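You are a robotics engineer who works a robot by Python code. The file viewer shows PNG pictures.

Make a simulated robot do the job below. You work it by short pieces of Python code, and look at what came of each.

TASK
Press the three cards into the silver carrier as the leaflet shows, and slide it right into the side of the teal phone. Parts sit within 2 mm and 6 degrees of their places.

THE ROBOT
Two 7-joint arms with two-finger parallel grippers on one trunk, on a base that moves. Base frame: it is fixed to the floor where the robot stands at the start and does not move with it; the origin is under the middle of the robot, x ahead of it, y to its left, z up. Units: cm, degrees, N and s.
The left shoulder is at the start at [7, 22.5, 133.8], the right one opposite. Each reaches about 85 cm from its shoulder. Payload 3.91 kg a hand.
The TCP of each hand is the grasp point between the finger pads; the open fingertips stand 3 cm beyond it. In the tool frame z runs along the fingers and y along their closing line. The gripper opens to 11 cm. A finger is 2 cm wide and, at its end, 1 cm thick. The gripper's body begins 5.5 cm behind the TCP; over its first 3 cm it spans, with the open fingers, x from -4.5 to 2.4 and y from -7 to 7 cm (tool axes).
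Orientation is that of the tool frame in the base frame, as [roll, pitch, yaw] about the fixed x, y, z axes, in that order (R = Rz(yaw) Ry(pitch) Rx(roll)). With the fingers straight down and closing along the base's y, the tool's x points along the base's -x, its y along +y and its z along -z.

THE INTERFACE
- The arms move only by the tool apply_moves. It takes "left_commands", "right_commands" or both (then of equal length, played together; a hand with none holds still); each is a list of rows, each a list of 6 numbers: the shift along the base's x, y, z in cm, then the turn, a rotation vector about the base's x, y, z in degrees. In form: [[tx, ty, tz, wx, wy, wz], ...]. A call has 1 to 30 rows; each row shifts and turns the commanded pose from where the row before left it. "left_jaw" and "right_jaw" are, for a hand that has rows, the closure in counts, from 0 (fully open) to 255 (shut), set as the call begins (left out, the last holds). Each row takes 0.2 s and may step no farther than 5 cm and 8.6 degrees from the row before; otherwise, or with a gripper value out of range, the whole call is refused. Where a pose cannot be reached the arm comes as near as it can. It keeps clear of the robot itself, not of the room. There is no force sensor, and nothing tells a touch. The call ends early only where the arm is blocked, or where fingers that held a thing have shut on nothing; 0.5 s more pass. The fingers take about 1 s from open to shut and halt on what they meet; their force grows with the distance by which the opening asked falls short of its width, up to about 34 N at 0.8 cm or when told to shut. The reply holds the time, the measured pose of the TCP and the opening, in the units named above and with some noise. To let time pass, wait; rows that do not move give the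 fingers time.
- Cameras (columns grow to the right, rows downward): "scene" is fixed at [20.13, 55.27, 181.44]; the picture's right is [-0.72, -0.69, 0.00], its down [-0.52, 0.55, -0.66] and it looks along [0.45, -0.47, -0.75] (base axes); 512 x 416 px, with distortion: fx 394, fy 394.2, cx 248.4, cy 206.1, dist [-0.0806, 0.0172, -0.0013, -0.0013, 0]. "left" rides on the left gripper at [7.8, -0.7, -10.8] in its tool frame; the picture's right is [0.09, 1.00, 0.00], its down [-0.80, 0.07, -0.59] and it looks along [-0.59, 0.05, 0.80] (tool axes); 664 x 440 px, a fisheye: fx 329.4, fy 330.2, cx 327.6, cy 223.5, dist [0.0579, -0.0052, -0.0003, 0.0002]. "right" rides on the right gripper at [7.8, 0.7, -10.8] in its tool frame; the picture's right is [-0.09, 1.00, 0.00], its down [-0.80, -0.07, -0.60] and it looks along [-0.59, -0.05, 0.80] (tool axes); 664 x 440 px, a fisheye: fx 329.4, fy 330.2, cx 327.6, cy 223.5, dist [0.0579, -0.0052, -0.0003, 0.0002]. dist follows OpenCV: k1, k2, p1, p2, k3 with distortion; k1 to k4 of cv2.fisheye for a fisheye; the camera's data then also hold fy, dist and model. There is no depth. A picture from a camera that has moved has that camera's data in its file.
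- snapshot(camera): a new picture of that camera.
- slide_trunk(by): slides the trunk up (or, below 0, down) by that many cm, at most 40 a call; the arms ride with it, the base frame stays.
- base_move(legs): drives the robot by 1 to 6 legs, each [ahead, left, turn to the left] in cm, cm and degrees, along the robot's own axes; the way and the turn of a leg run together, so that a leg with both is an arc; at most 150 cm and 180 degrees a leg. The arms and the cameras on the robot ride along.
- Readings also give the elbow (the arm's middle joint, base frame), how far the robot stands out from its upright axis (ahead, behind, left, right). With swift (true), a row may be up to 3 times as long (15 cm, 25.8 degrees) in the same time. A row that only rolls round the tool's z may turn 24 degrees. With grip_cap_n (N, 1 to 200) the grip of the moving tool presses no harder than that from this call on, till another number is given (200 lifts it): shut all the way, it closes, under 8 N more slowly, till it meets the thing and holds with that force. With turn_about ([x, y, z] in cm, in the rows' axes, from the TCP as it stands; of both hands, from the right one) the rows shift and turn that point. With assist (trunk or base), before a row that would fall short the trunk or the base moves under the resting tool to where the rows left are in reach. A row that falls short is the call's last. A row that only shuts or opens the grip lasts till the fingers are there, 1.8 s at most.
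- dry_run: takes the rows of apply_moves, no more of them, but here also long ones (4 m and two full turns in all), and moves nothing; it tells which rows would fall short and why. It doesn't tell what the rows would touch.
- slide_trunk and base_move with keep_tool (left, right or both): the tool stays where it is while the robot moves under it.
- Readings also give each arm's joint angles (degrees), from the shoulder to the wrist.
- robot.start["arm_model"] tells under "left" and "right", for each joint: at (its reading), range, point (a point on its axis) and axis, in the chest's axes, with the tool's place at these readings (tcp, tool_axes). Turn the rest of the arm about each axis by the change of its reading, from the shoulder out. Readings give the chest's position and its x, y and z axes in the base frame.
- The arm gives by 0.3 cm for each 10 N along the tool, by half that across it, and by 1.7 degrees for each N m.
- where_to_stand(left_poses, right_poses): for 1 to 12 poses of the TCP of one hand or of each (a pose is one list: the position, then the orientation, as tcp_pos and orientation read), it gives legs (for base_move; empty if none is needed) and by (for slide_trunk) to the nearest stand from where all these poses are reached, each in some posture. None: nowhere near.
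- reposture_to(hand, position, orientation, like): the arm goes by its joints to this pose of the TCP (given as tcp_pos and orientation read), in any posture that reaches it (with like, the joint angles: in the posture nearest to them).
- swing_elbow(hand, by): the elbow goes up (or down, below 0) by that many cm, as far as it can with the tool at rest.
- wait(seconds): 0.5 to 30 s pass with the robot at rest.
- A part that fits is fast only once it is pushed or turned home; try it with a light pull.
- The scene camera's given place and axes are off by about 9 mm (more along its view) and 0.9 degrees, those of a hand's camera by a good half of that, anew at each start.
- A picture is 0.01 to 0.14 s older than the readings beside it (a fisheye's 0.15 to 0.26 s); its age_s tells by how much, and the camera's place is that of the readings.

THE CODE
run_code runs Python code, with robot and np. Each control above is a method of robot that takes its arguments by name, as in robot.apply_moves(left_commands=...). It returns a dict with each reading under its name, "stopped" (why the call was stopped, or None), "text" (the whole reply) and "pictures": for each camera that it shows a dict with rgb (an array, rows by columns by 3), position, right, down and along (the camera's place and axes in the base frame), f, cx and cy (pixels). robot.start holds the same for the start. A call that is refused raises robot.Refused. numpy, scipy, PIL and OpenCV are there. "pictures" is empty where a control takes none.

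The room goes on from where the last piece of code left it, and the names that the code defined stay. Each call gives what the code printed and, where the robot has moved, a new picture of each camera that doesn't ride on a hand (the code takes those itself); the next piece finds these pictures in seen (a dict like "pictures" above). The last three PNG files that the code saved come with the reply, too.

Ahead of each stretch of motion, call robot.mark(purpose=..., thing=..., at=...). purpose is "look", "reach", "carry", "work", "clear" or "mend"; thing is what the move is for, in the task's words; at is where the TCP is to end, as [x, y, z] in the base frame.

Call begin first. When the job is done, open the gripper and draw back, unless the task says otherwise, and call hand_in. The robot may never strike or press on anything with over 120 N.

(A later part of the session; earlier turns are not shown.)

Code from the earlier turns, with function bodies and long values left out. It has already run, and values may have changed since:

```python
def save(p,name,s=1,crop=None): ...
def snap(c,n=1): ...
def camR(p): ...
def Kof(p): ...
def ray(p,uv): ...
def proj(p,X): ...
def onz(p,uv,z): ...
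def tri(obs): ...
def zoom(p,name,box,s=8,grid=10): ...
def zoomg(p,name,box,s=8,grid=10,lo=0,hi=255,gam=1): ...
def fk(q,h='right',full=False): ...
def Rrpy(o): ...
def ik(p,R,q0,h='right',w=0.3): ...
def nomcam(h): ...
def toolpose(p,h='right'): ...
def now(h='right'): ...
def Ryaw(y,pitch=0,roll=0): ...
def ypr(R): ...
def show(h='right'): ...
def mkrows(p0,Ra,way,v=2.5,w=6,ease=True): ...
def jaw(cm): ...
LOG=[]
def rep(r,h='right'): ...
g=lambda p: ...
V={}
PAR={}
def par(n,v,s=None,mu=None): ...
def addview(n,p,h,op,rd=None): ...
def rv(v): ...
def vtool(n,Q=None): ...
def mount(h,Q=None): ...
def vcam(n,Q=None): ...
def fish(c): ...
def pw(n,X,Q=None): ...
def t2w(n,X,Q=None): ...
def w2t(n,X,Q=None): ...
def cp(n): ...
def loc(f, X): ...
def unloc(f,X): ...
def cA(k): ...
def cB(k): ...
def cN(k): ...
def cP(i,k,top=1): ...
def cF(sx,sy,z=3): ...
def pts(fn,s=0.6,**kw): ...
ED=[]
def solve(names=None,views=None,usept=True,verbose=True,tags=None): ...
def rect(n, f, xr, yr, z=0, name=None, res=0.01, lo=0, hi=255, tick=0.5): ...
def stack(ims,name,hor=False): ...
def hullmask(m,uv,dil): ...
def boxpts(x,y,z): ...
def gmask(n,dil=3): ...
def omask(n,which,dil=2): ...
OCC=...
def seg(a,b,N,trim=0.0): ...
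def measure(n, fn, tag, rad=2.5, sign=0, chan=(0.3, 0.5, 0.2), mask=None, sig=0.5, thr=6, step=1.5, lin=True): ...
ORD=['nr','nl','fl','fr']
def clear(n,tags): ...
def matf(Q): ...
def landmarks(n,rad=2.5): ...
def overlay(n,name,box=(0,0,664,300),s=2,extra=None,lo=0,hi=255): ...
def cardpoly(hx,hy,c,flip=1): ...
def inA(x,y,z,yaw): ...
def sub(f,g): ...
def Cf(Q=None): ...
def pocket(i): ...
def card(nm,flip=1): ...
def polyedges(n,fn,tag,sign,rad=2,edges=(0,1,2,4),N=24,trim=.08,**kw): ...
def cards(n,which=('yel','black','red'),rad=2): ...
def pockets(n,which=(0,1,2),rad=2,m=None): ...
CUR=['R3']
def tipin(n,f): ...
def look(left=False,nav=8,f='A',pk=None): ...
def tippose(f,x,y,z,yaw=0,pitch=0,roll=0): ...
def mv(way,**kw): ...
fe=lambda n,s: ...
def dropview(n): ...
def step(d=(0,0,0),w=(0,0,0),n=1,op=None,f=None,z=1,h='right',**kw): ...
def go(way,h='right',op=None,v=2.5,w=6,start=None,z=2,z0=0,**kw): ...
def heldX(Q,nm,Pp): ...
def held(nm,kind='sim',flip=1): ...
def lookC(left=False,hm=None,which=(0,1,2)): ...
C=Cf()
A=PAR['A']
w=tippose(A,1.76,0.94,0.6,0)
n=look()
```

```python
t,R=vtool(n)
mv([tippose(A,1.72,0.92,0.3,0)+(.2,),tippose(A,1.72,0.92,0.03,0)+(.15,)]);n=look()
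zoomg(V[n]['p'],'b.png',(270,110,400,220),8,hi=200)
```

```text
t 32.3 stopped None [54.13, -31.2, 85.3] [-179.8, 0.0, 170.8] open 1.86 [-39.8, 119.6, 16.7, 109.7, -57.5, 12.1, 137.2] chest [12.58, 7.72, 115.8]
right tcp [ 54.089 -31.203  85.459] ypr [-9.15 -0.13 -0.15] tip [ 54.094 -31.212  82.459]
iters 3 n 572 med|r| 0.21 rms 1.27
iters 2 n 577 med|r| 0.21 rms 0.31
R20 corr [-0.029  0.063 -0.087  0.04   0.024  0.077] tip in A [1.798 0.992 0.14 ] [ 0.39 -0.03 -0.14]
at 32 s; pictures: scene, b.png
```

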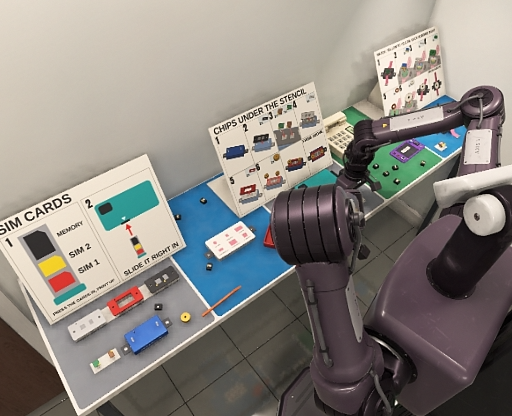

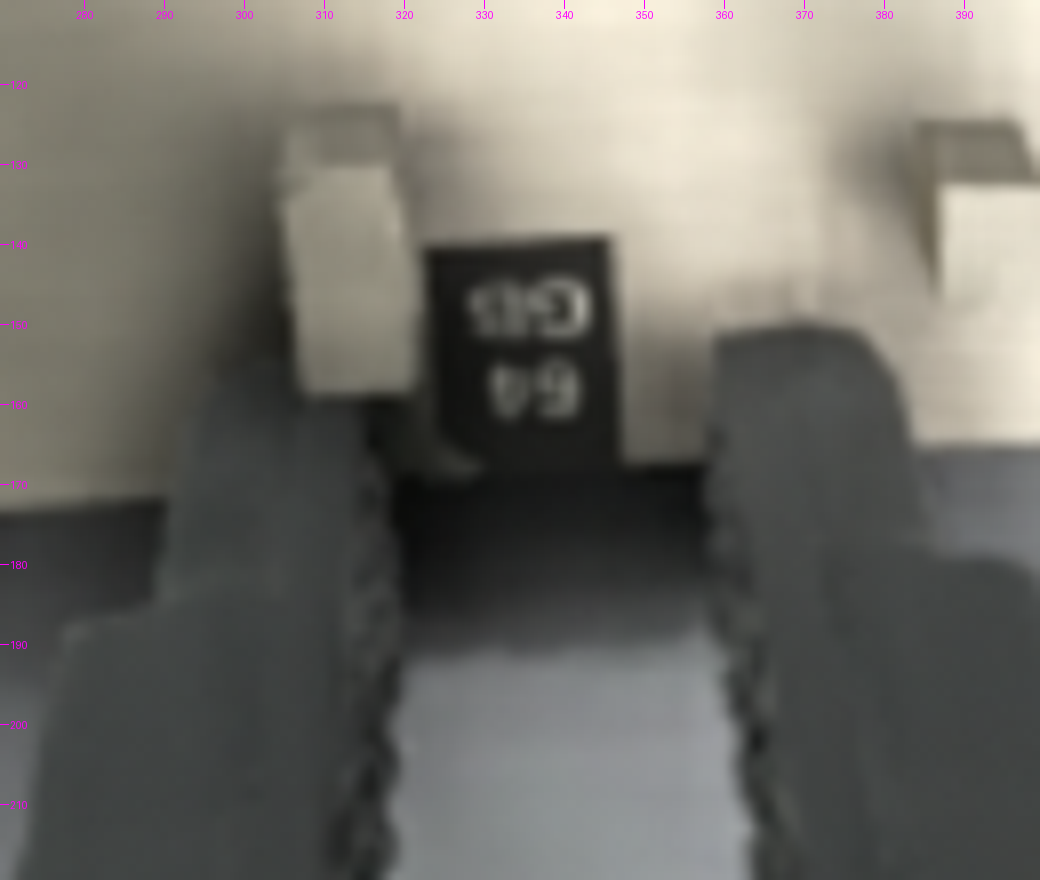

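```python
step((-0.04,0,-0.02),f=A,op=0,z=2,grip_cap_n=4);n=look()
zoomg(V[n]['p'],'b.png',(270,110,400,220),8,hi=200)
```

```text
t 34.2 stopped None [54.12, -31.15, 85.3] [-179.9, -0.1, 171.0] open 1.05 [-39.9, 119.6, 16.8, 109.6, -57.5, 12.4, 137.0] chest [12.56, 7.76, 115.8]
right tcp [ 54.022 -31.155  85.546] ypr [-9.04  0.17  0.03] tip [ 54.014 -31.152  82.546]
iters 3 n 589 med|r| 0.18 rms 0.95
iters 2 n 594 med|r| 0.19 rms 0.29
R21 corr [-0.006  0.037 -0.133  0.071 -0.012  0.013] tip in A [1.77  1.022 0.138] [0.48 0.13 0.04]
at 34 s; pictures: scene, b.png
```

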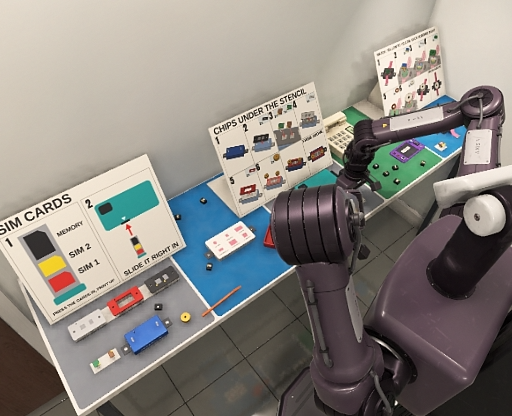

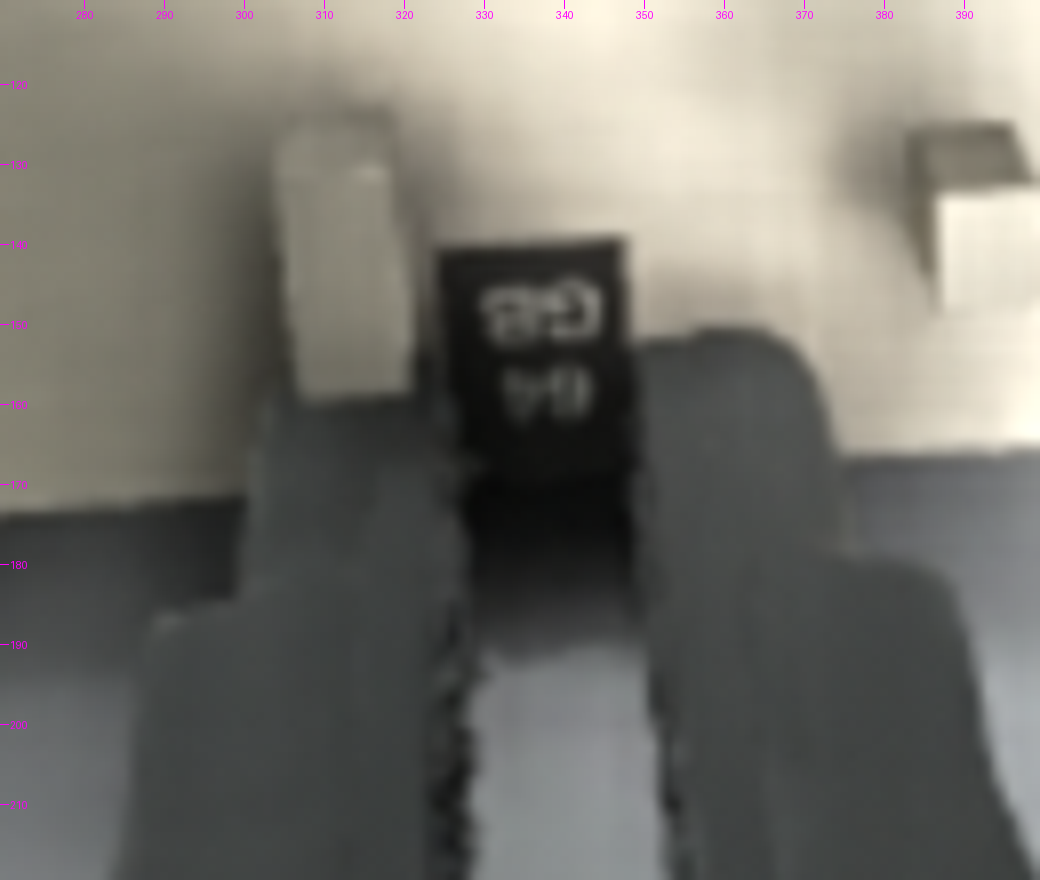

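```python
C=Cf();w=tippose(C,2.21,0,0.65)
robot.mark(purpose='carry',thing='black memory card',at=(w[0]-[0,0,.45]).tolist())
mv([tippose(A,1.85,1.15,0.8,.5)+(.3,),tippose(A,2.2,1.6,2.4,.5)+(.8,),tippose(A,2.6,5,3.7,.3)+(1.8,),tippose(C,2.21,-1.5,1.4)+(2.2,),tippose(C,2.21,-.2,1.0)+(1.0,),tippose(C,2.21,-.05,.72)+(.2,)],z=3)
OCC['black']=lambda n:None
par('hb',[-.78,0,-.085,0,0,0],np.array([1,.03,.003,2,.01,.01]))
n=lookC(True,hm=held('hb','mem'),which=(0,));clear(n,['pk'])
for k in ('R21',):
    clear(k,['held']);polyedges(k,held('hb','mem'),'held',1,2,edges=(0,1,4))
solve(['hb'],['R21'])
overlay(n,'b.png',(295,70,385,190),10,extra=[held('hb','mem')(PAR,n)[[0,1,2,3,4,0]]],hi=200)
```

```text
t 38.1 stopped None [56.27, -19.34, 87.83] [179.8, 0.5, 170.4] open 1.09 [-47.9, 133.9, 31.8, 114.7, -55.8, 14.8, 158.4] chest [12.64, 7.8, 115.79]
right tcp [ 56.194 -19.422  88.009] ypr [-9.58 -0.45  0.22] tip [ 56.219 -19.414  85.009]
iters 3 n 573 med|r| 0.19 rms 0.32
iters 2 n 575 med|r| 0.18 rms 0.32
iters 3 n 161 med|r| 0.24 rms 0.92
iters 2 n 157 med|r| 0.23 rms 0.31
R22 corr [-0.034  0.039 -0.079  0.019 -0.009  0.017] tip in C [2.185 0.008 0.584] [-0.11 -0.48  0.23]
iters 3 n 627 med|r| 0.18 rms 0.4
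C now [-0.72  -0.042  2.104 -0.244] tip in local C [2.176 0.02  0.584] [ 0.14 -0.48  0.23]
hb [-0.805  0.017 -0.085  1.436 -0.     0.   ] +- [0.007 0.004 0.003 0.537 0.01  0.01 ]
iters 5 n 643 med|r| 0.2 rms 0.31
at 38 s; pictures: scene, b.png
```

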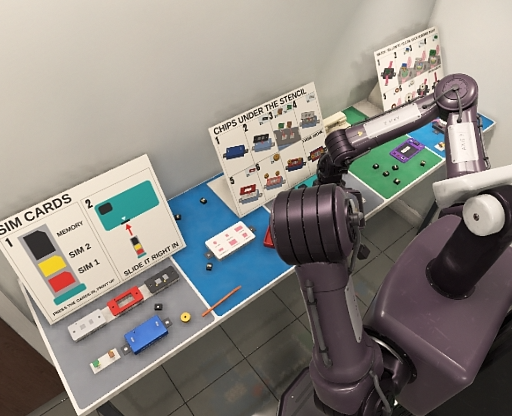

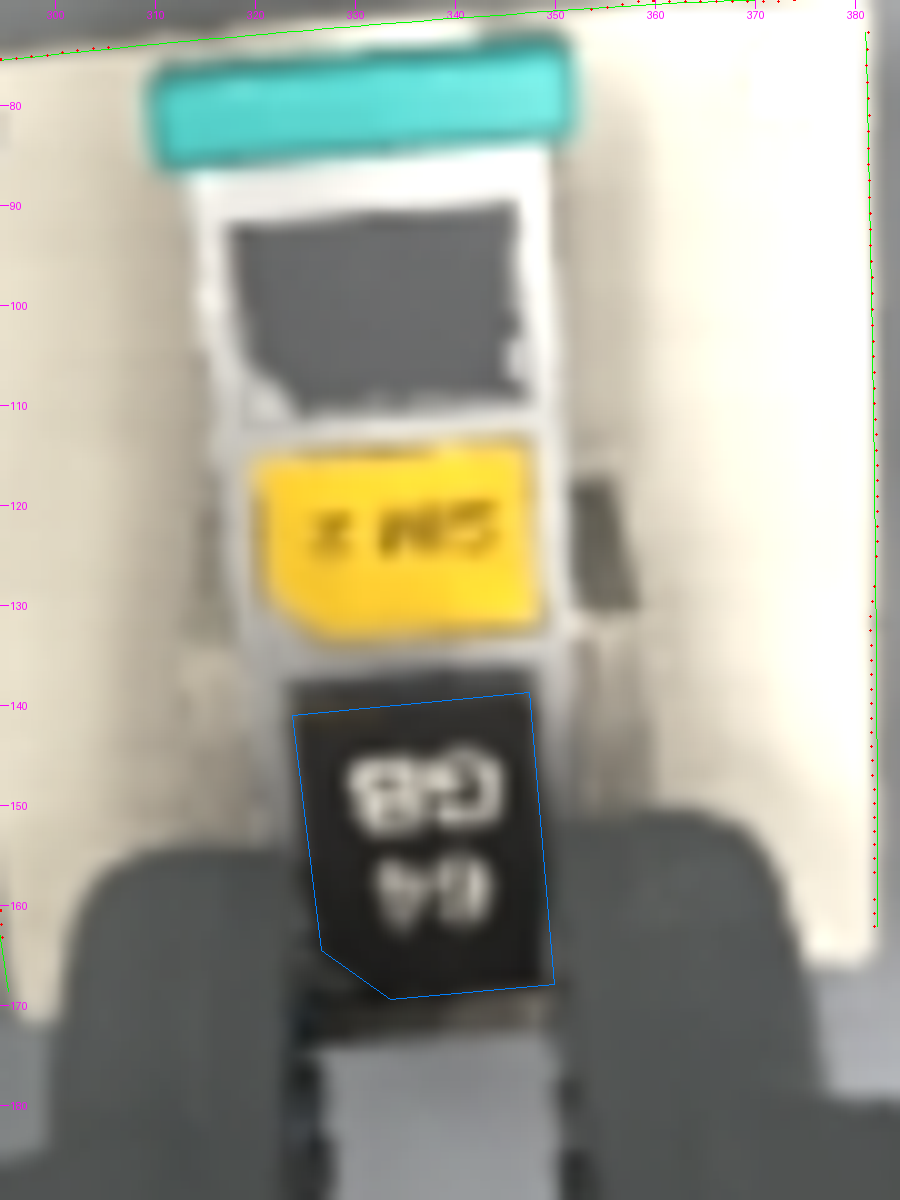

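```python
PAR['C']=np.array([-0.722,-0.04,2.104,-0.05]);C=Cf()
mv([tippose(C,2.21,0,0.21,-.4,-.1,0.1)+(.13,)],z=3)
n=lookC(hm=held('hb','mem'),which=(0,));clear(n,['pk'])
stack([rect(k,Cf(),(-2.6,3.0),(-1.4,1.4),res=0.005,hi=200) for k in ('R22',n)],'a.png',True)
```

```text
t 39.4 stopped None [56.26, -19.31, 87.48] [-179.9, 0.0, 170.1] open 1.09 [-48.7, 134.4, 31.9, 114.4, -55.7, 14.8, 159.1] chest [12.64, 7.8, 115.79]
right tcp [ 56.167 -19.275  87.661] ypr [-10.04  -0.07  -0.13] tip [ 56.169 -19.283  84.661]
iters 3 n 575 med|r| 0.18 rms 0.29
iters 2 n 576 med|r| 0.18 rms 0.28
R23 corr [-0.101  0.011 -0.12   0.014 -0.006 -0.062] tip in C [2.059 0.038 0.194] [-0.51 -0.04 -0.1 ]
iters 3 n 606 med|r| 0.19 rms 0.31
C now [-0.679 -0.029  2.104  0.108] tip in local C [2.017 0.022 0.194] [-0.67 -0.04 -0.1 ]
at 39 s; pictures: scene, a.png
```

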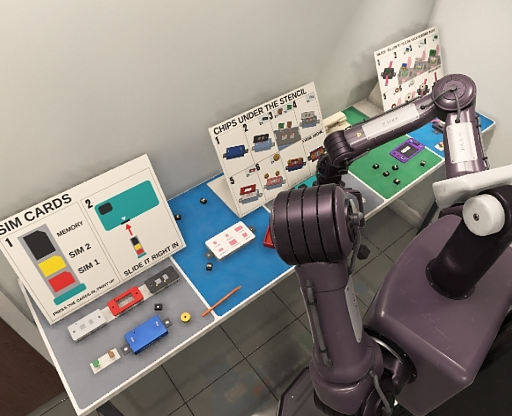

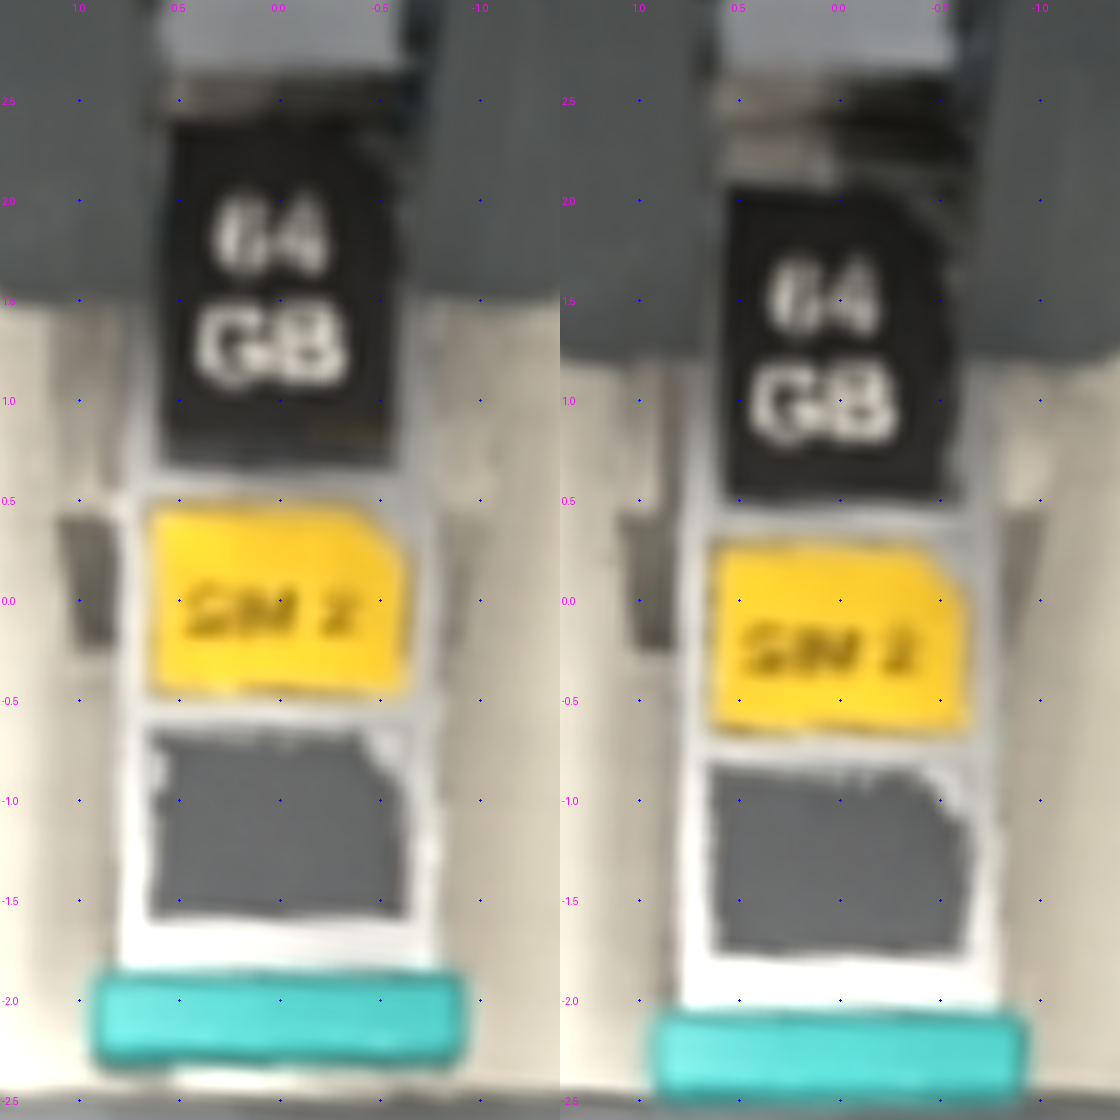

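```python
PAR['C']=np.array([-0.91,-0.035,2.104,0.]);C=Cf()
step(op=1.55,z=3)
robot.mark(purpose='work',thing='black memory card',at=tippose(C,1.43,0,0.1)[0].tolist())
step((-0.1,0,0.5),n=2,z=0,f=C)
step((-0.68,-0.03,0),n=3,z=2,op=0,f=C,grip_cap_n=15)
n=lookC(which=(0,));clear(n,['pk'])
zoom(V[n]['p'],'b.png',(295,80,385,205),8)
```

```text
t 40.8 stopped None [56.28, -19.33, 87.48] [-179.9, 0.0, 170.1] open 1.57 [-48.7, 134.4, 31.9, 114.3, -55.7, 14.9, 159.0] chest [12.64, 7.8, 115.79]
right tcp [ 56.196 -19.294  87.661] ypr [-10.03   0.    -0.09] tip [ 56.195 -19.299  84.661]
t 41.7 stopped None [56.0, -19.37, 88.13] [180.0, 0.0, 170.1] open 1.57 [-47.7, 134.0, 31.9, 114.7, -56.4, 15.4, 159.0] chest [12.64, 7.8, 115.79]
right tcp [ 56.117 -19.426  88.092] ypr [-10.04   0.06   0.01] tip [ 56.114 -19.425  85.092]
t 42.8 stopped None [55.58, -19.24, 87.9] [179.9, -0.2, 169.9] open 0.0 [-47.4, 133.5, 31.8, 115.9, -56.4, 15.0, 159.5] chest [12.64, 7.8, 115.79]
right tcp [ 55.453 -19.119  88.132] ypr [-10.05   0.2    0.07] tip [ 55.443 -19.114  85.132]
iters 3 n 616 med|r| 0.19 rms 0.31
iters 2 n 617 med|r| 0.2 rms 0.4
R24 corr [-0.099  0.008 -0.122 -0.009 -0.016  0.067] tip in C [1.533 0.035 0.638] [-0.54  0.18  0.08]
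iters 3 n 669 med|r| 0.2 rms 0.42
C now [-0.906 -0.034  2.104 -0.164] tip in local C [1.528 0.039 0.638] [-0.37  0.18  0.08]
at 43 s; pictures: scene, b.png
```

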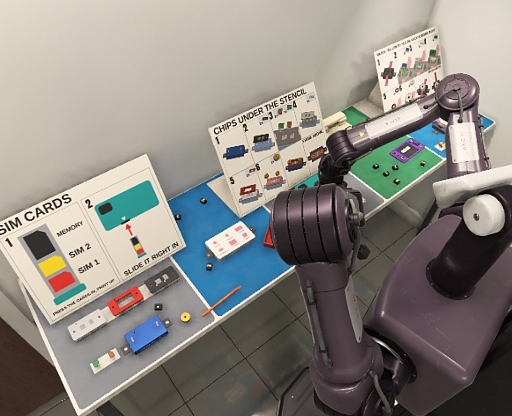

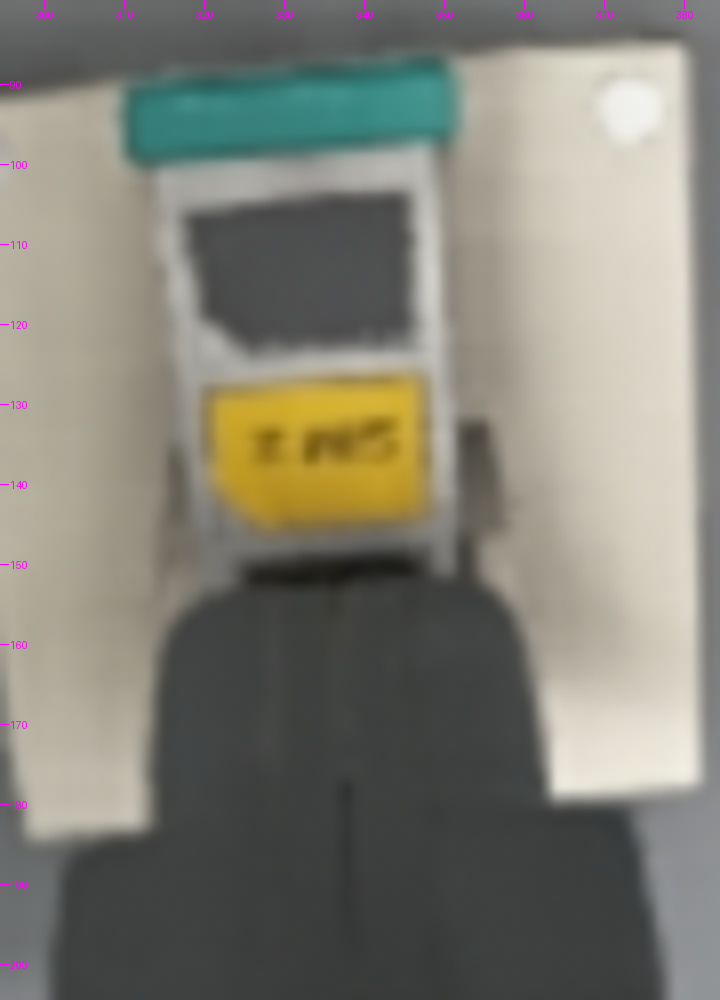

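```python
mv([tippose(C,1.45,0,0.33,-.5,.18,.08)+(.2,),tippose(C,1.45,0,-0.24,-.5,.18,.08)+(.16,)],z=3)
n=lookC(which=(0,));clear(n,['pk'])
zoom(V[n]['p'],'b.png',(295,80,385,205),8)
```

```text
t 44.7 stopped None [55.35, -19.26, 87.32] [179.9, -0.1, 169.9] open 0.0 [-48.3, 133.6, 31.5, 115.6, -55.7, 14.3, 159.3] chest [12.36, 7.76, 115.81]
right tcp [ 55.536 -19.274  87.413] ypr [-10.03   0.19   0.09] tip [ 55.527 -19.268  84.413]
iters 4 n 632 med|r| 0.22 rms 0.38
iters 2 n 631 med|r| 0.23 rms 0.38
R25 corr [-0.072  0.002 -0.027 -0.008 -0.016  0.019] tip in C [ 1.505 -0.065  0.083] [-0.58  0.13  0.09]
iters 3 n 683 med|r| 0.24 rms 0.4
C now [-0.88  -0.041  2.104 -0.101] tip in local C [ 1.476 -0.056  0.083] [-0.48  0.13  0.09]
at 45 s; pictures: scene, b.png
```

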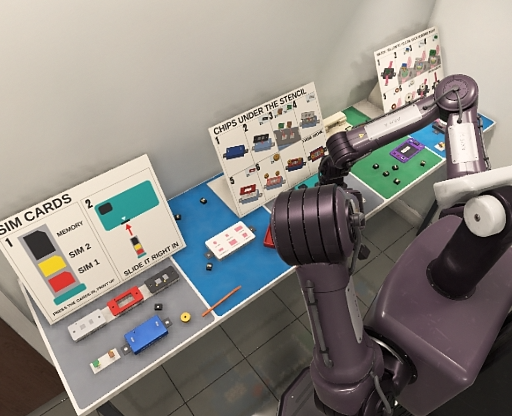

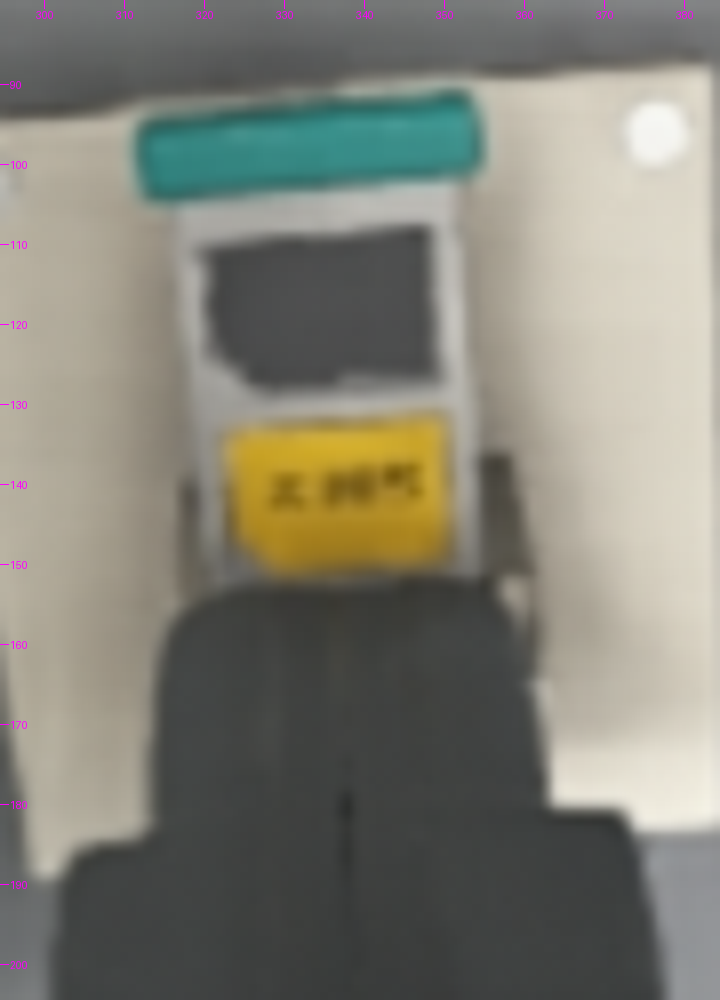

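```python
A=PAR['A'];chest=np.array(LOG[-1]['chest position'])
def tp(x,y,z,yaw=0,pitch=0,spin=0,f=None):
    f=A if f is None else f
    R=Ryaw(f[3]+yaw,pitch)@rv([0,0,spin]); return loc(f,[x,y,z])[0]-3*R[:,2],R
def dry(way,start=None):
    t,R=start or vtool(CUR[0]); return robot.dry_run(right_commands=mkrows(t,R,[w[:2] for w in way],1000,1000))['text']
def ikpath(way,q=None):
    q=np.array(LOG[-1]['right_joint angles']) if q is None else q
    for w in way:
        q,e,m=ik(w[0]-chest,w[1],q);print(w[0].round(1),q.round(),round(e,2),round(m),'elbow',(fk(q,full=True)[2][3]+chest).round())
for yaw in (0,30,-30):
  for th in (60,80):
    way=[tp(1.7,-3.4,3,-18),tp(0,-3.5,1.2,yaw)]+[tp(0,-3.5,2,yaw,-p) for p in np.linspace(0,th,5)[1:]]+[tp(.3,-3.5,1.05,yaw,-th),tp(.3,-3.5,4,yaw,-th,-90),tp(.3,-3.5,1.2,yaw,-th,-180)]
    print(yaw,th,dry(way))
    if th==80: ikpath(way)
```

```text
0 60 every row is in reach
0 80 every row is in reach
[ 53.3 -35.5  88.2] [-29. 119.   7. 106. -59.  17. 148.] 0.0 24 elbow [ 28. -41. 128.]
[ 51.6 -35.3  86.4] [-28. 117.   3. 109. -57.  14. 131.] 0.0 27 elbow [ 27. -41. 127.]
[ 50.6 -35.1  87. ] [ 26. 106. -45. 124. -51.  -9. 124.] 0.0 20 elbow [ 17. -44. 123.]
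[ 49.7 -35.   86.5] [ 42. 115. -79. 134. -14. -23. 106.] 0.0 10 elbow [ 12. -42. 124.]
[ 49.  -34.9  85.7] [  6. 109. -78. 131.  47. -27.  82.] 0.0 13 elbow [ 19. -43. 124.]
[ 48.7 -34.8  84.7] [ -7.  90. -76. 119.  79. -17.  63.] 0.01 5 elbow [ 19. -44. 114.]
[ 48.9 -34.8  83.7] [-13.  88. -68. 117.  78. -16.  63.] 0.01 6 elbow [ 19. -44. 113.]
[ 48.9 -34.8  86.7] [  8.  94. -89. 123.  78. -17. -27.] 0.01 6 elbow [ 19. -45. 116.]
[ 48.9 -34.8  83.9] [ -12.   88.  -70.  117.   78.  -17. -117.] 0.01 6 elbow [ 19. -44. 113.]
30 60 every row is in reach
30 80 every row is in reach
[ 53.3 -35.5  88.2] [-29. 119.   7. 106. -59.  17. 148.] 0.0 24 elbow [ 28. -41. 128.]
[ 51.6 -35.3  86.4] [-27. 119.   2. 110. -55.  15. 101.] 0.0 28 elbow [ 27. -41. 128.]
[ 50.6 -35.6  87. ] [ 29. 108. -50. 119. -45.   5.  90.] 0.0 25 elbow [ 16. -43. 124.]
[ 49.8 -36.   86.5] [ 39. 117. -78. 123. -10.   8.  81.] 0.0 21 elbow [ 12. -42. 125.]
[ 49.1 -36.2  85.7] [ 10. 113. -79. 117.  39.  12.  80.] 0.0 27 elbow [ 18. -43. 126.]
[ 48.8 -36.3  84.7] [ 13.  97. -92. 104.  66.  18.  80.] 0.0 18 elbow [ 19. -44. 118.]
[ 49.1 -36.4  83.7] [  8.  95. -88. 102.  67.  18.  80.] 0.0 17 elbow [ 19. -45. 117.]
[ 49.1 -36.4  86.7] [ 20. 101. -96. 107.  64.  19. -10.] 0.0 20 elbow [ 18. -44. 119.]
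[ 49.1 -36.4  83.9] [   8.   96.  -88.  102.   67.   18. -100.] 0.0 17 elbow [ 19. -45. 117.]
-30 60 every row is in reach
-30 80 right hand would fall short: row 6, 7, 8, 9 (row 6: joint 1 at its end (1 is at the shoulder); short by 0.3 cm and 5.0 degrees; another posture of the arm reaches the last pose; with assist the robot looks for a place from which the rows are in reach)
[ 53.3 -35.5  88.2] [-29. 119.   7. 106. -59.  17. 148.] 0.0 24 elbow [ 28. -41. 128.]
[ 51.6 -35.3  86.4] [-28. 114.   6. 109. -60.  13. 159.] 0.0 13 elbow [ 27. -42. 126.]
[ 50.8 -34.6  87. ] [ -7. 105. -10. 125. -62. -16. 164.] 0.01 8 elbow [ 22. -44. 123.]
[ 50.1 -34.1  86.5] [ 48.  97. -70. 134. -57. -50. 158.] 0.01 10 elbow [ 18. -44. 118.]
[ 49.6 -33.6  85.7] [-47. 120. -21. 136.  40. -76. 116.] 0.02 8 elbow [ 31. -41. 124.]
[ 49.3 -33.4  84.7] [ -66.  134.   -3.  131.   -7. -101.  172.] 1.54 0 elbow [ 39. -36. 123.]
[ 49.6 -33.5  83.7] [ -66.  134.   -3.  130.   -7. -100.  172.] 2.25 0 elbow [ 39. -36. 123.]
[ 49.6 -33.5  86.7] [ -66.  130.    2.  131.  -17. -103.   86.] 0.02 0 elbow [ 37. -38. 122.]
[ 49.6 -33.5  83.9] [ -66.  134.   -3.  130.   -8. -100.   -7.] 2.12 0 elbow [ 39. -36. 123.]
at 45 s; pictures: scene
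```

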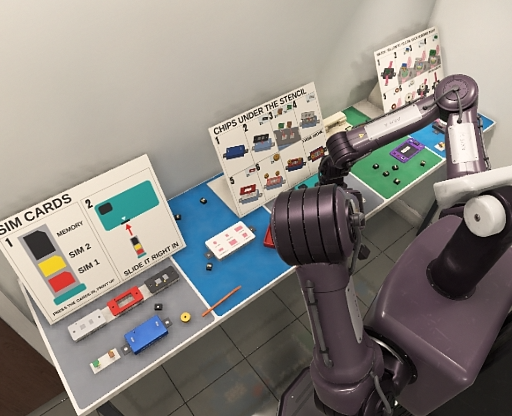

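```python
def inred(dx,dy,z): 
    f=sub(A,np.array([1.75,-3.434,0,-17.7]));return tippose(f,dx,dy,z)
robot.mark(purpose='clear',thing='black memory card',at=tippose(C,1.45,0,0.8)[0].tolist())
step((0,0,0.9),n=2,z=0,f=C)
w=inred(0.1,-0.1,0.6)
robot.mark(purpose='reach',thing='red card (SIM 1)',at=inred(0.1,-0.1,0.14)[0].tolist())
st=tippose(C,1.47,0,0.68,-.5,.18,.08)
go([tippose(C,1.3,-1.5,1.6,-2)+(1.,),tippose(A,2.2,-1.5,2.6,-16)+(2.5,),inred(0.2,0.1,1.5)+(1.1,),w+(.45,)],start=st,op=1.9,grip_cap_n=4,z=3)
n=look(True);ED[:]=[o for o in ED if o[6]!='black'];cards(n,['red']);solve(['red'],[n])
print(tipin(n,sub(A,PAR['red']*[1,1,0,1])))
zoomg(V[n]['p'],'b.png',(270,110,450,220),8,hi=200)
stack([rect(k,Cf(),(-2.6,3.0),(-1.4,1.4),res=0.005) for k in (n,'L'+n[1:])],'a.png',True)
```

```text
t 45.5 stopped None [55.4, -19.26, 87.97] [179.9, -0.2, 169.9] open 0.0 [-47.3, 133.4, 31.7, 116.0, -56.4, 14.9, 159.4] chest [12.51, 7.77, 115.78]
right tcp [ 55.423 -19.244  88.001] ypr [-10.     0.13   0.19] tip [ 55.418 -19.233  85.001]
t 48.9 stopped None [53.33, -35.65, 85.79] [-179.9, 0.3, 153.0] open 1.88 [-34.2, 112.9, 13.1, 105.9, -62.5, 11.4, 145.5] chest [12.55, 7.8, 115.76]
right tcp [ 53.407 -35.718  85.928] ypr [-27.    -0.34  -0.14] tip [ 53.42  -35.733  82.928]
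iters 3 n 429 med|r| 0.11 rms 0.2
iters 2 n 427 med|r| 0.11 rms 0.2
iters 3 n 171 med|r| 0.21 rms 0.66
iters 2 n 170 med|r| 0.21 rms 0.36
R26 corr [ 0.042  0.015 -0.085  0.062 -0.024 -0.035] tip in A [ 1.897 -3.586  0.621] [-17.55  -0.31  -0.05]
red [  1.739  -3.428   0.089 -17.558] +- [0.023 0.012 0.049 1.088]
iters 5 n 452 med|r| 0.12 rms 0.22
(array([ 0.198, -0.103,  0.621]), array([ 0.01, -0.31, -0.05]))
at 49 s; pictures: scene, b.png, a.png
```

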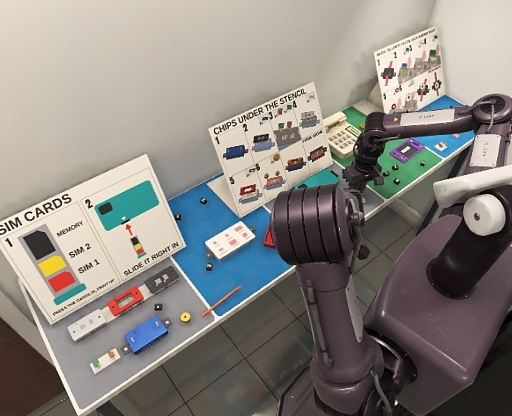

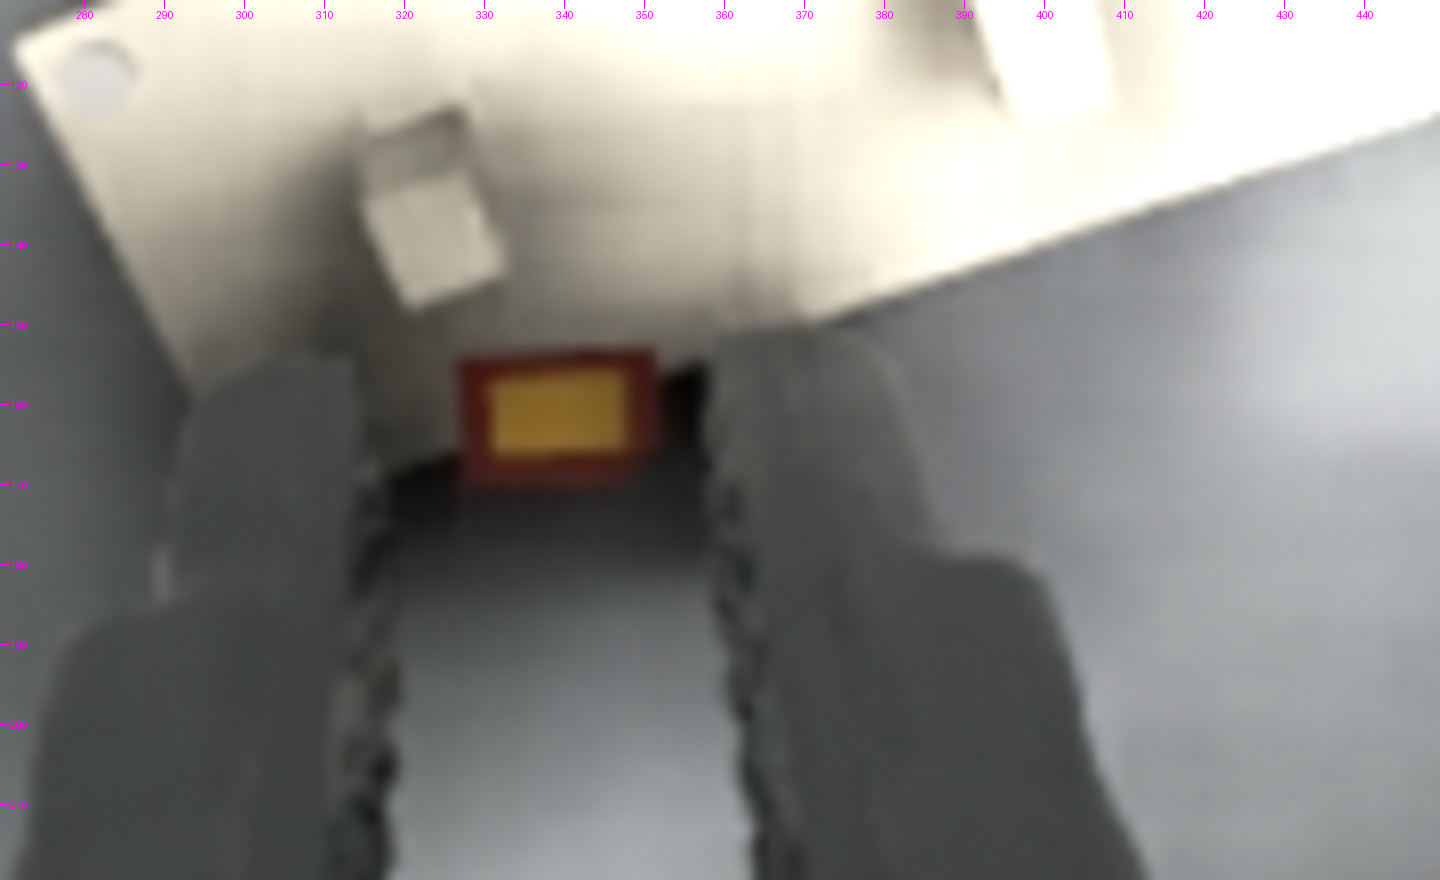

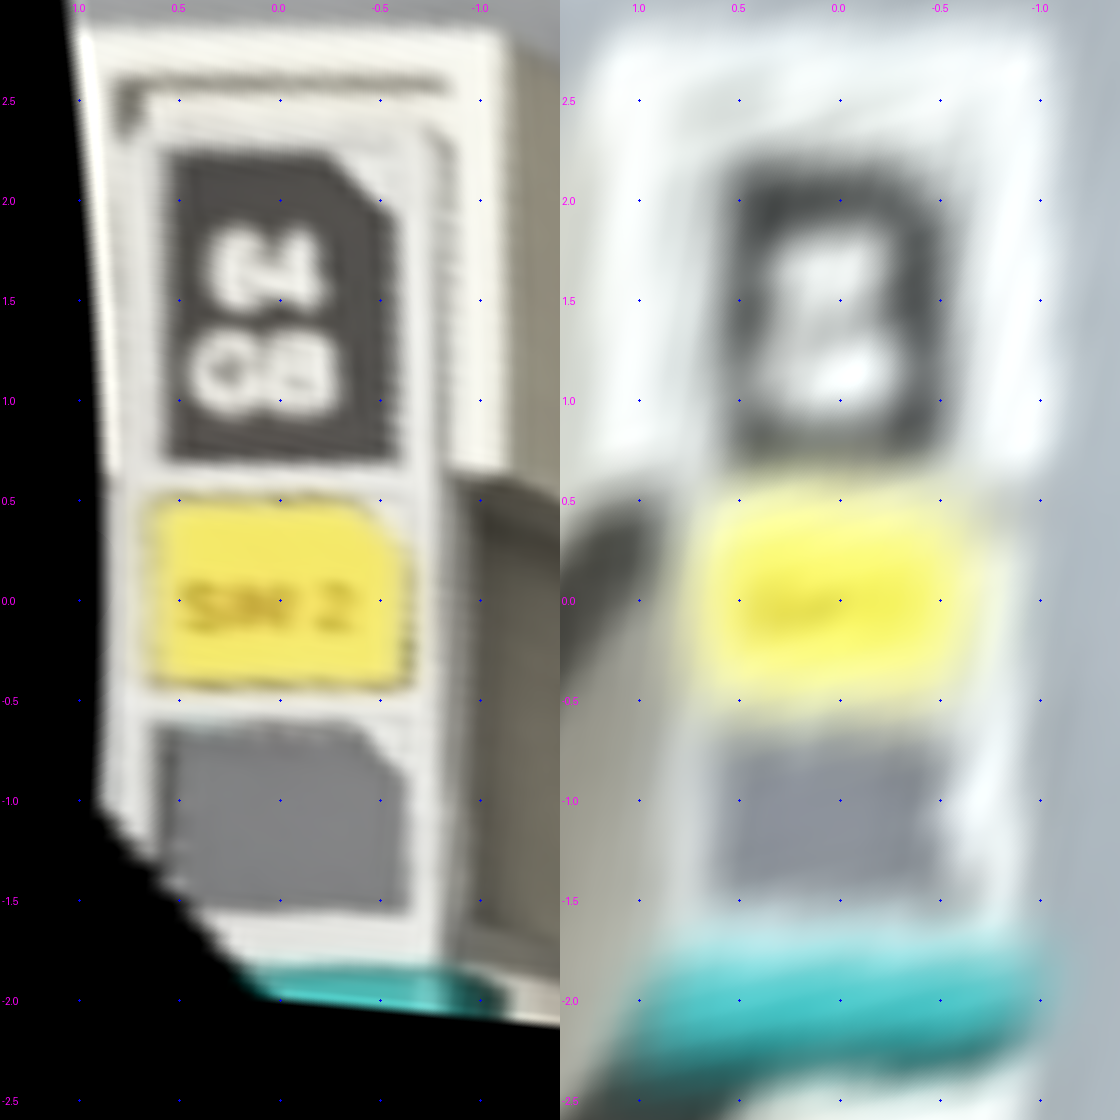

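```python
fr=sub(A,np.array([1.75,-3.434,0,-17.7]))
step((-0.08,0.0,-0.58),n=4,z=2,f=fr);n=look();print(tipin(n,fr))
zoomg(V[n]['p'],'b.png',(270,110,400,220),8,hi=200)
```

```text
t 50.2 stopped None [53.24, -35.63, 85.35] [180.0, 0.3, 153.0] open 1.93 [-34.7, 112.5, 12.9, 106.0, -61.9, 11.0, 145.3] chest [12.52, 7.84, 115.76]
right tcp [ 53.256 -35.655  85.341] ypr [-26.97  -0.3    0.01] tip [ 53.27  -35.661  82.341]
iters 3 n 433 med|r| 0.12 rms 0.21
iters 2 n 436 med|r| 0.12 rms 0.2
R27 corr [-0.041 -0.007 -0.056  0.006 -0.012  0.005] tip in A [ 1.694 -3.596  0.137] [-17.49  -0.31   0.02]
(array([-0.004, -0.172,  0.137]), array([ 0.21, -0.31,  0.02]))
at 50 s; pictures: scene, b.png
```

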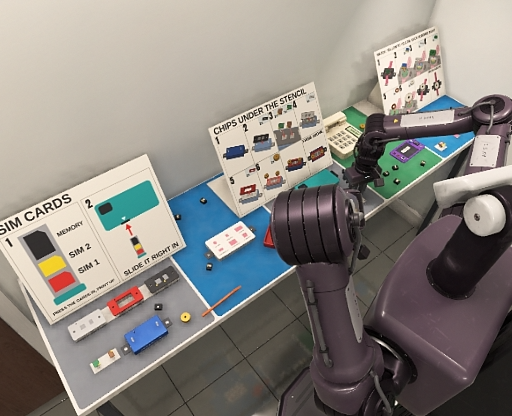

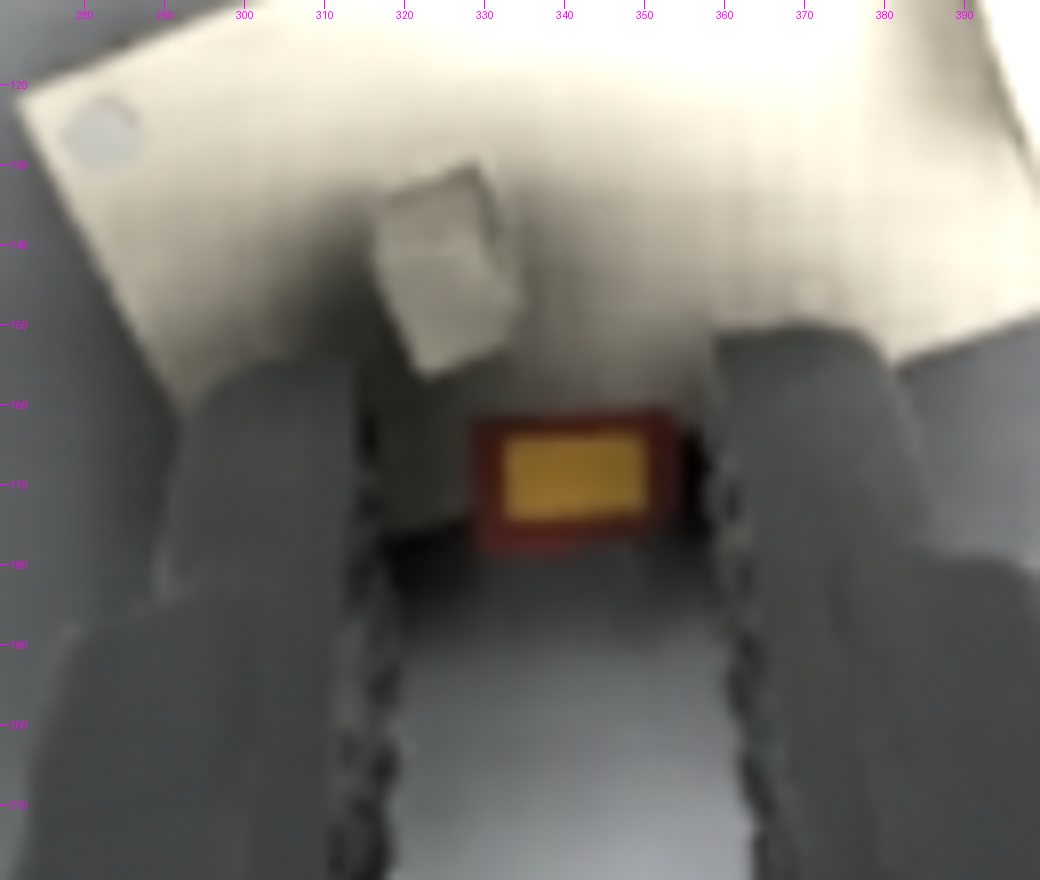

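```python
step(op=0,z=2,grip_cap_n=4);n=look();print(tipin(n,fr))
zoomg(V[n]['p'],'b.png',(270,110,400,220),8,hi=200)
# refine the posts
def postedges(n,ids=(-1,0,1)):
    clear(n,['post']);g=gmask(n,1)
    for i in ids:
        polyedges(n,lambda Q,n,i=i:np.vstack([cP(i,k)(Q,n) for k in ORD]),'post',-1,1.5,edges=(0,1,2,3),mask=g,thr=8)
for k in ('R3','R4','R9','R12','R18','R19','R20','R22','R26','R27','R2'): postedges(k)
solve(['posts'],tags=['post'])
stack([overlay('R12','a.png',(55,120,225,210),8),overlay('R19','a.png',(225,105,415,185),7)],'a.png')
```

```text
t 52.0 stopped None [53.25, -35.65, 85.35] [179.9, 0.3, 152.9] open 1.19 [-34.8, 112.6, 13.0, 105.9, -62.0, 11.1, 145.5] chest [12.52, 7.84, 115.76]
right tcp [ 53.277 -35.736  85.43 ] ypr [-27.17  -0.28  -0.11] tip [ 53.288 -35.748  82.43 ]
iters 3 n 438 med|r| 0.14 rms 0.22
iters 2 n 443 med|r| 0.13 rms 0.23
R28 corr [-0.04   0.03  -0.099  0.042  0.007  0.006] tip in A [ 1.711 -3.607  0.138] [-17.64  -0.26   0.03]
(array([ 0.015, -0.177,  0.138]), array([ 0.06, -0.26,  0.03]))
posts [-0.047  3.51   0.3    0.341  0.65   1.116] +- [0.003 0.002 0.001 0.002 0.003 0.004]
iters 3 n 876 med|r| 0.33 rms 0.6
at 52 s; pictures: scene, b.png, a.png
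```

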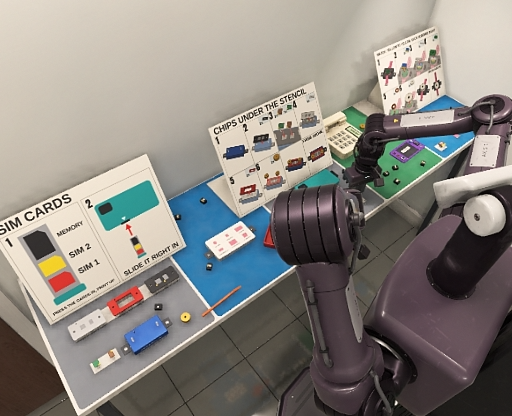

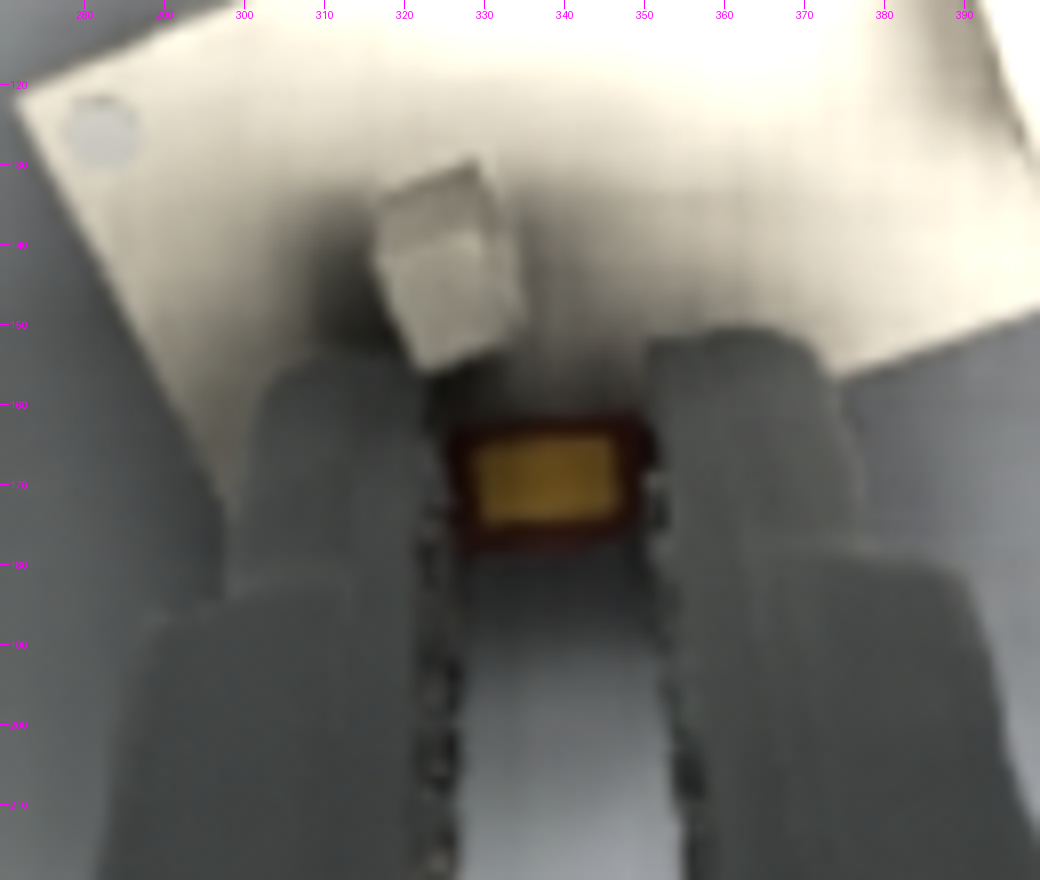

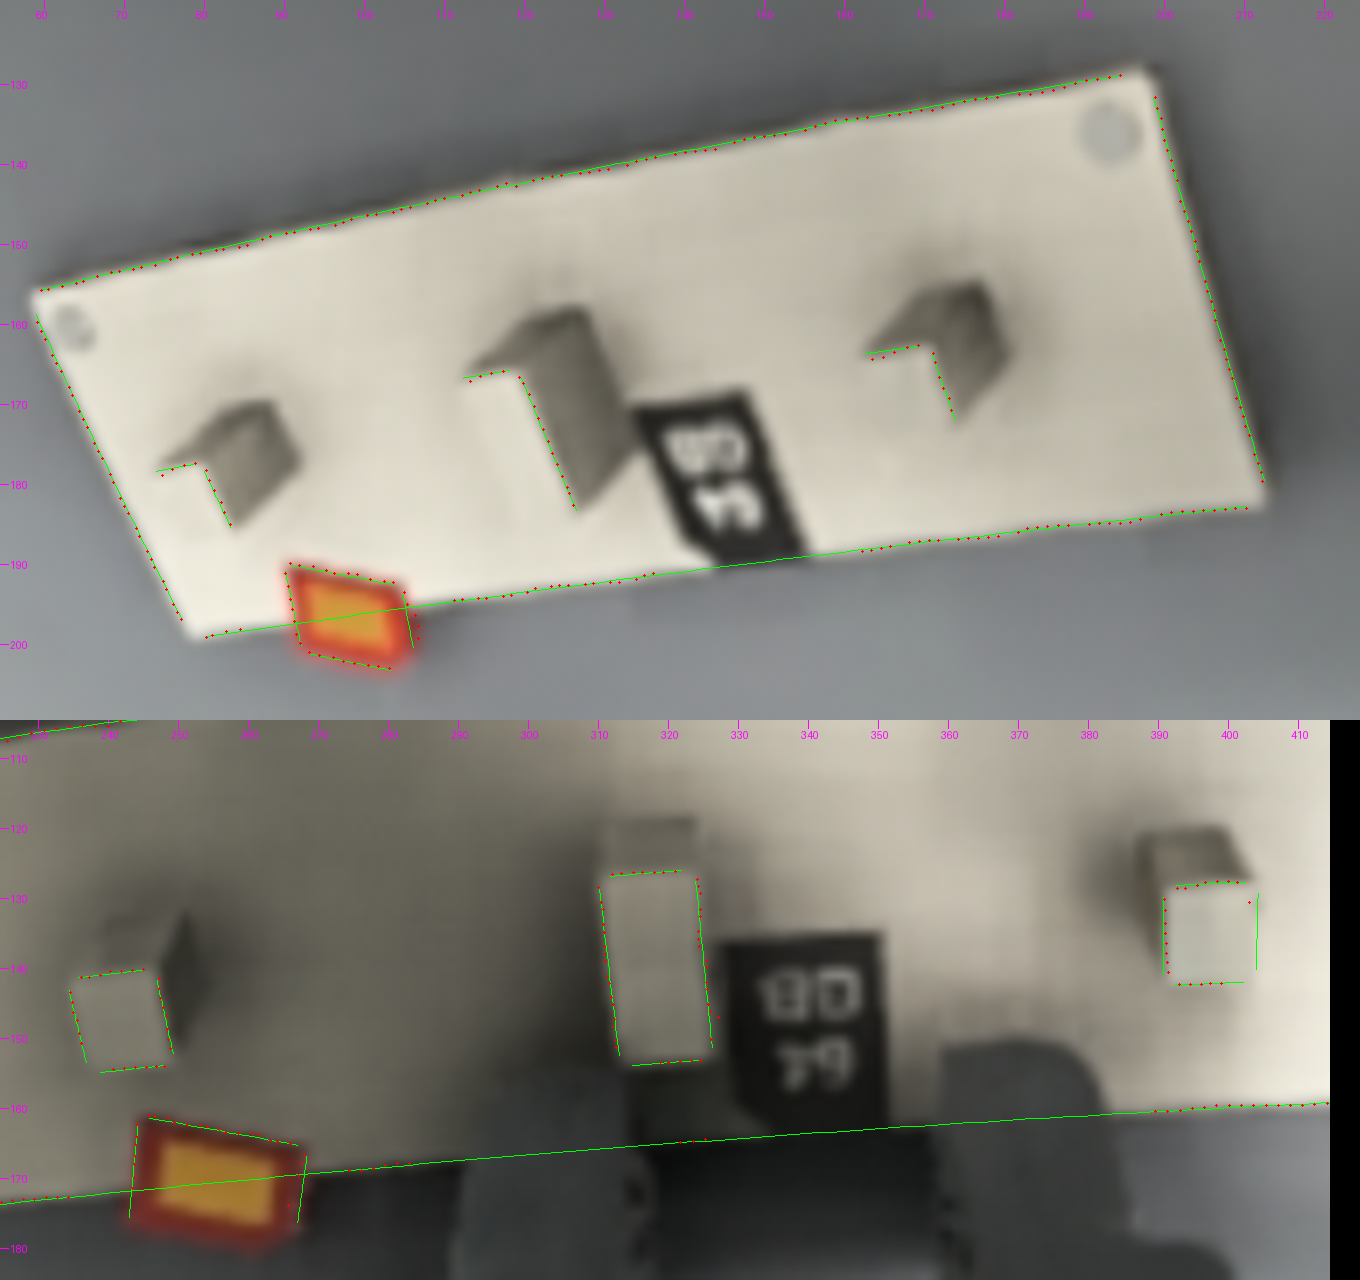

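```python
robot.mark(purpose='carry',thing='red card (SIM 1)',at=tp(-0.03,-3.5,1.25,2)[0].tolist())
mv([tp(1.72,-3.6,0.8,-17.6)+(.35,),tp(1.5,-3.58,1.8,-13)+(.55,),tp(0.5,-3.52,1.95,-3)+(.55,),tp(-0.03,-3.5,1.6,2)+(.35,)],z=3)
OCC['red']=lambda n:None
n=look()
zoomg(V[n]['p'],'b.png',(270,110,400,220),8,hi=200)
```

```text
t 54.3 stopped None [51.63, -35.14, 86.77] [-179.8, -0.2, 172.4] open 1.2 [-26.4, 111.5, 7.6, 110.0, -64.6, 11.1, 126.6] chest [12.55, 7.8, 115.76]
right tcp [ 51.712 -35.29   86.731] ypr [-7.52  0.24 -0.22] tip [ 51.698 -35.3    83.731]
iters 3 n 558 med|r| 0.22 rms 0.66
iters 2 n 559 med|r| 0.22 rms 0.33
R29 corr [-0.054  0.016 -0.041  0.036 -0.03   0.027] tip in A [ 0.026 -3.421  1.557] [ 1.96  0.19 -0.17]
at 54 s; pictures: scene, b.png
```

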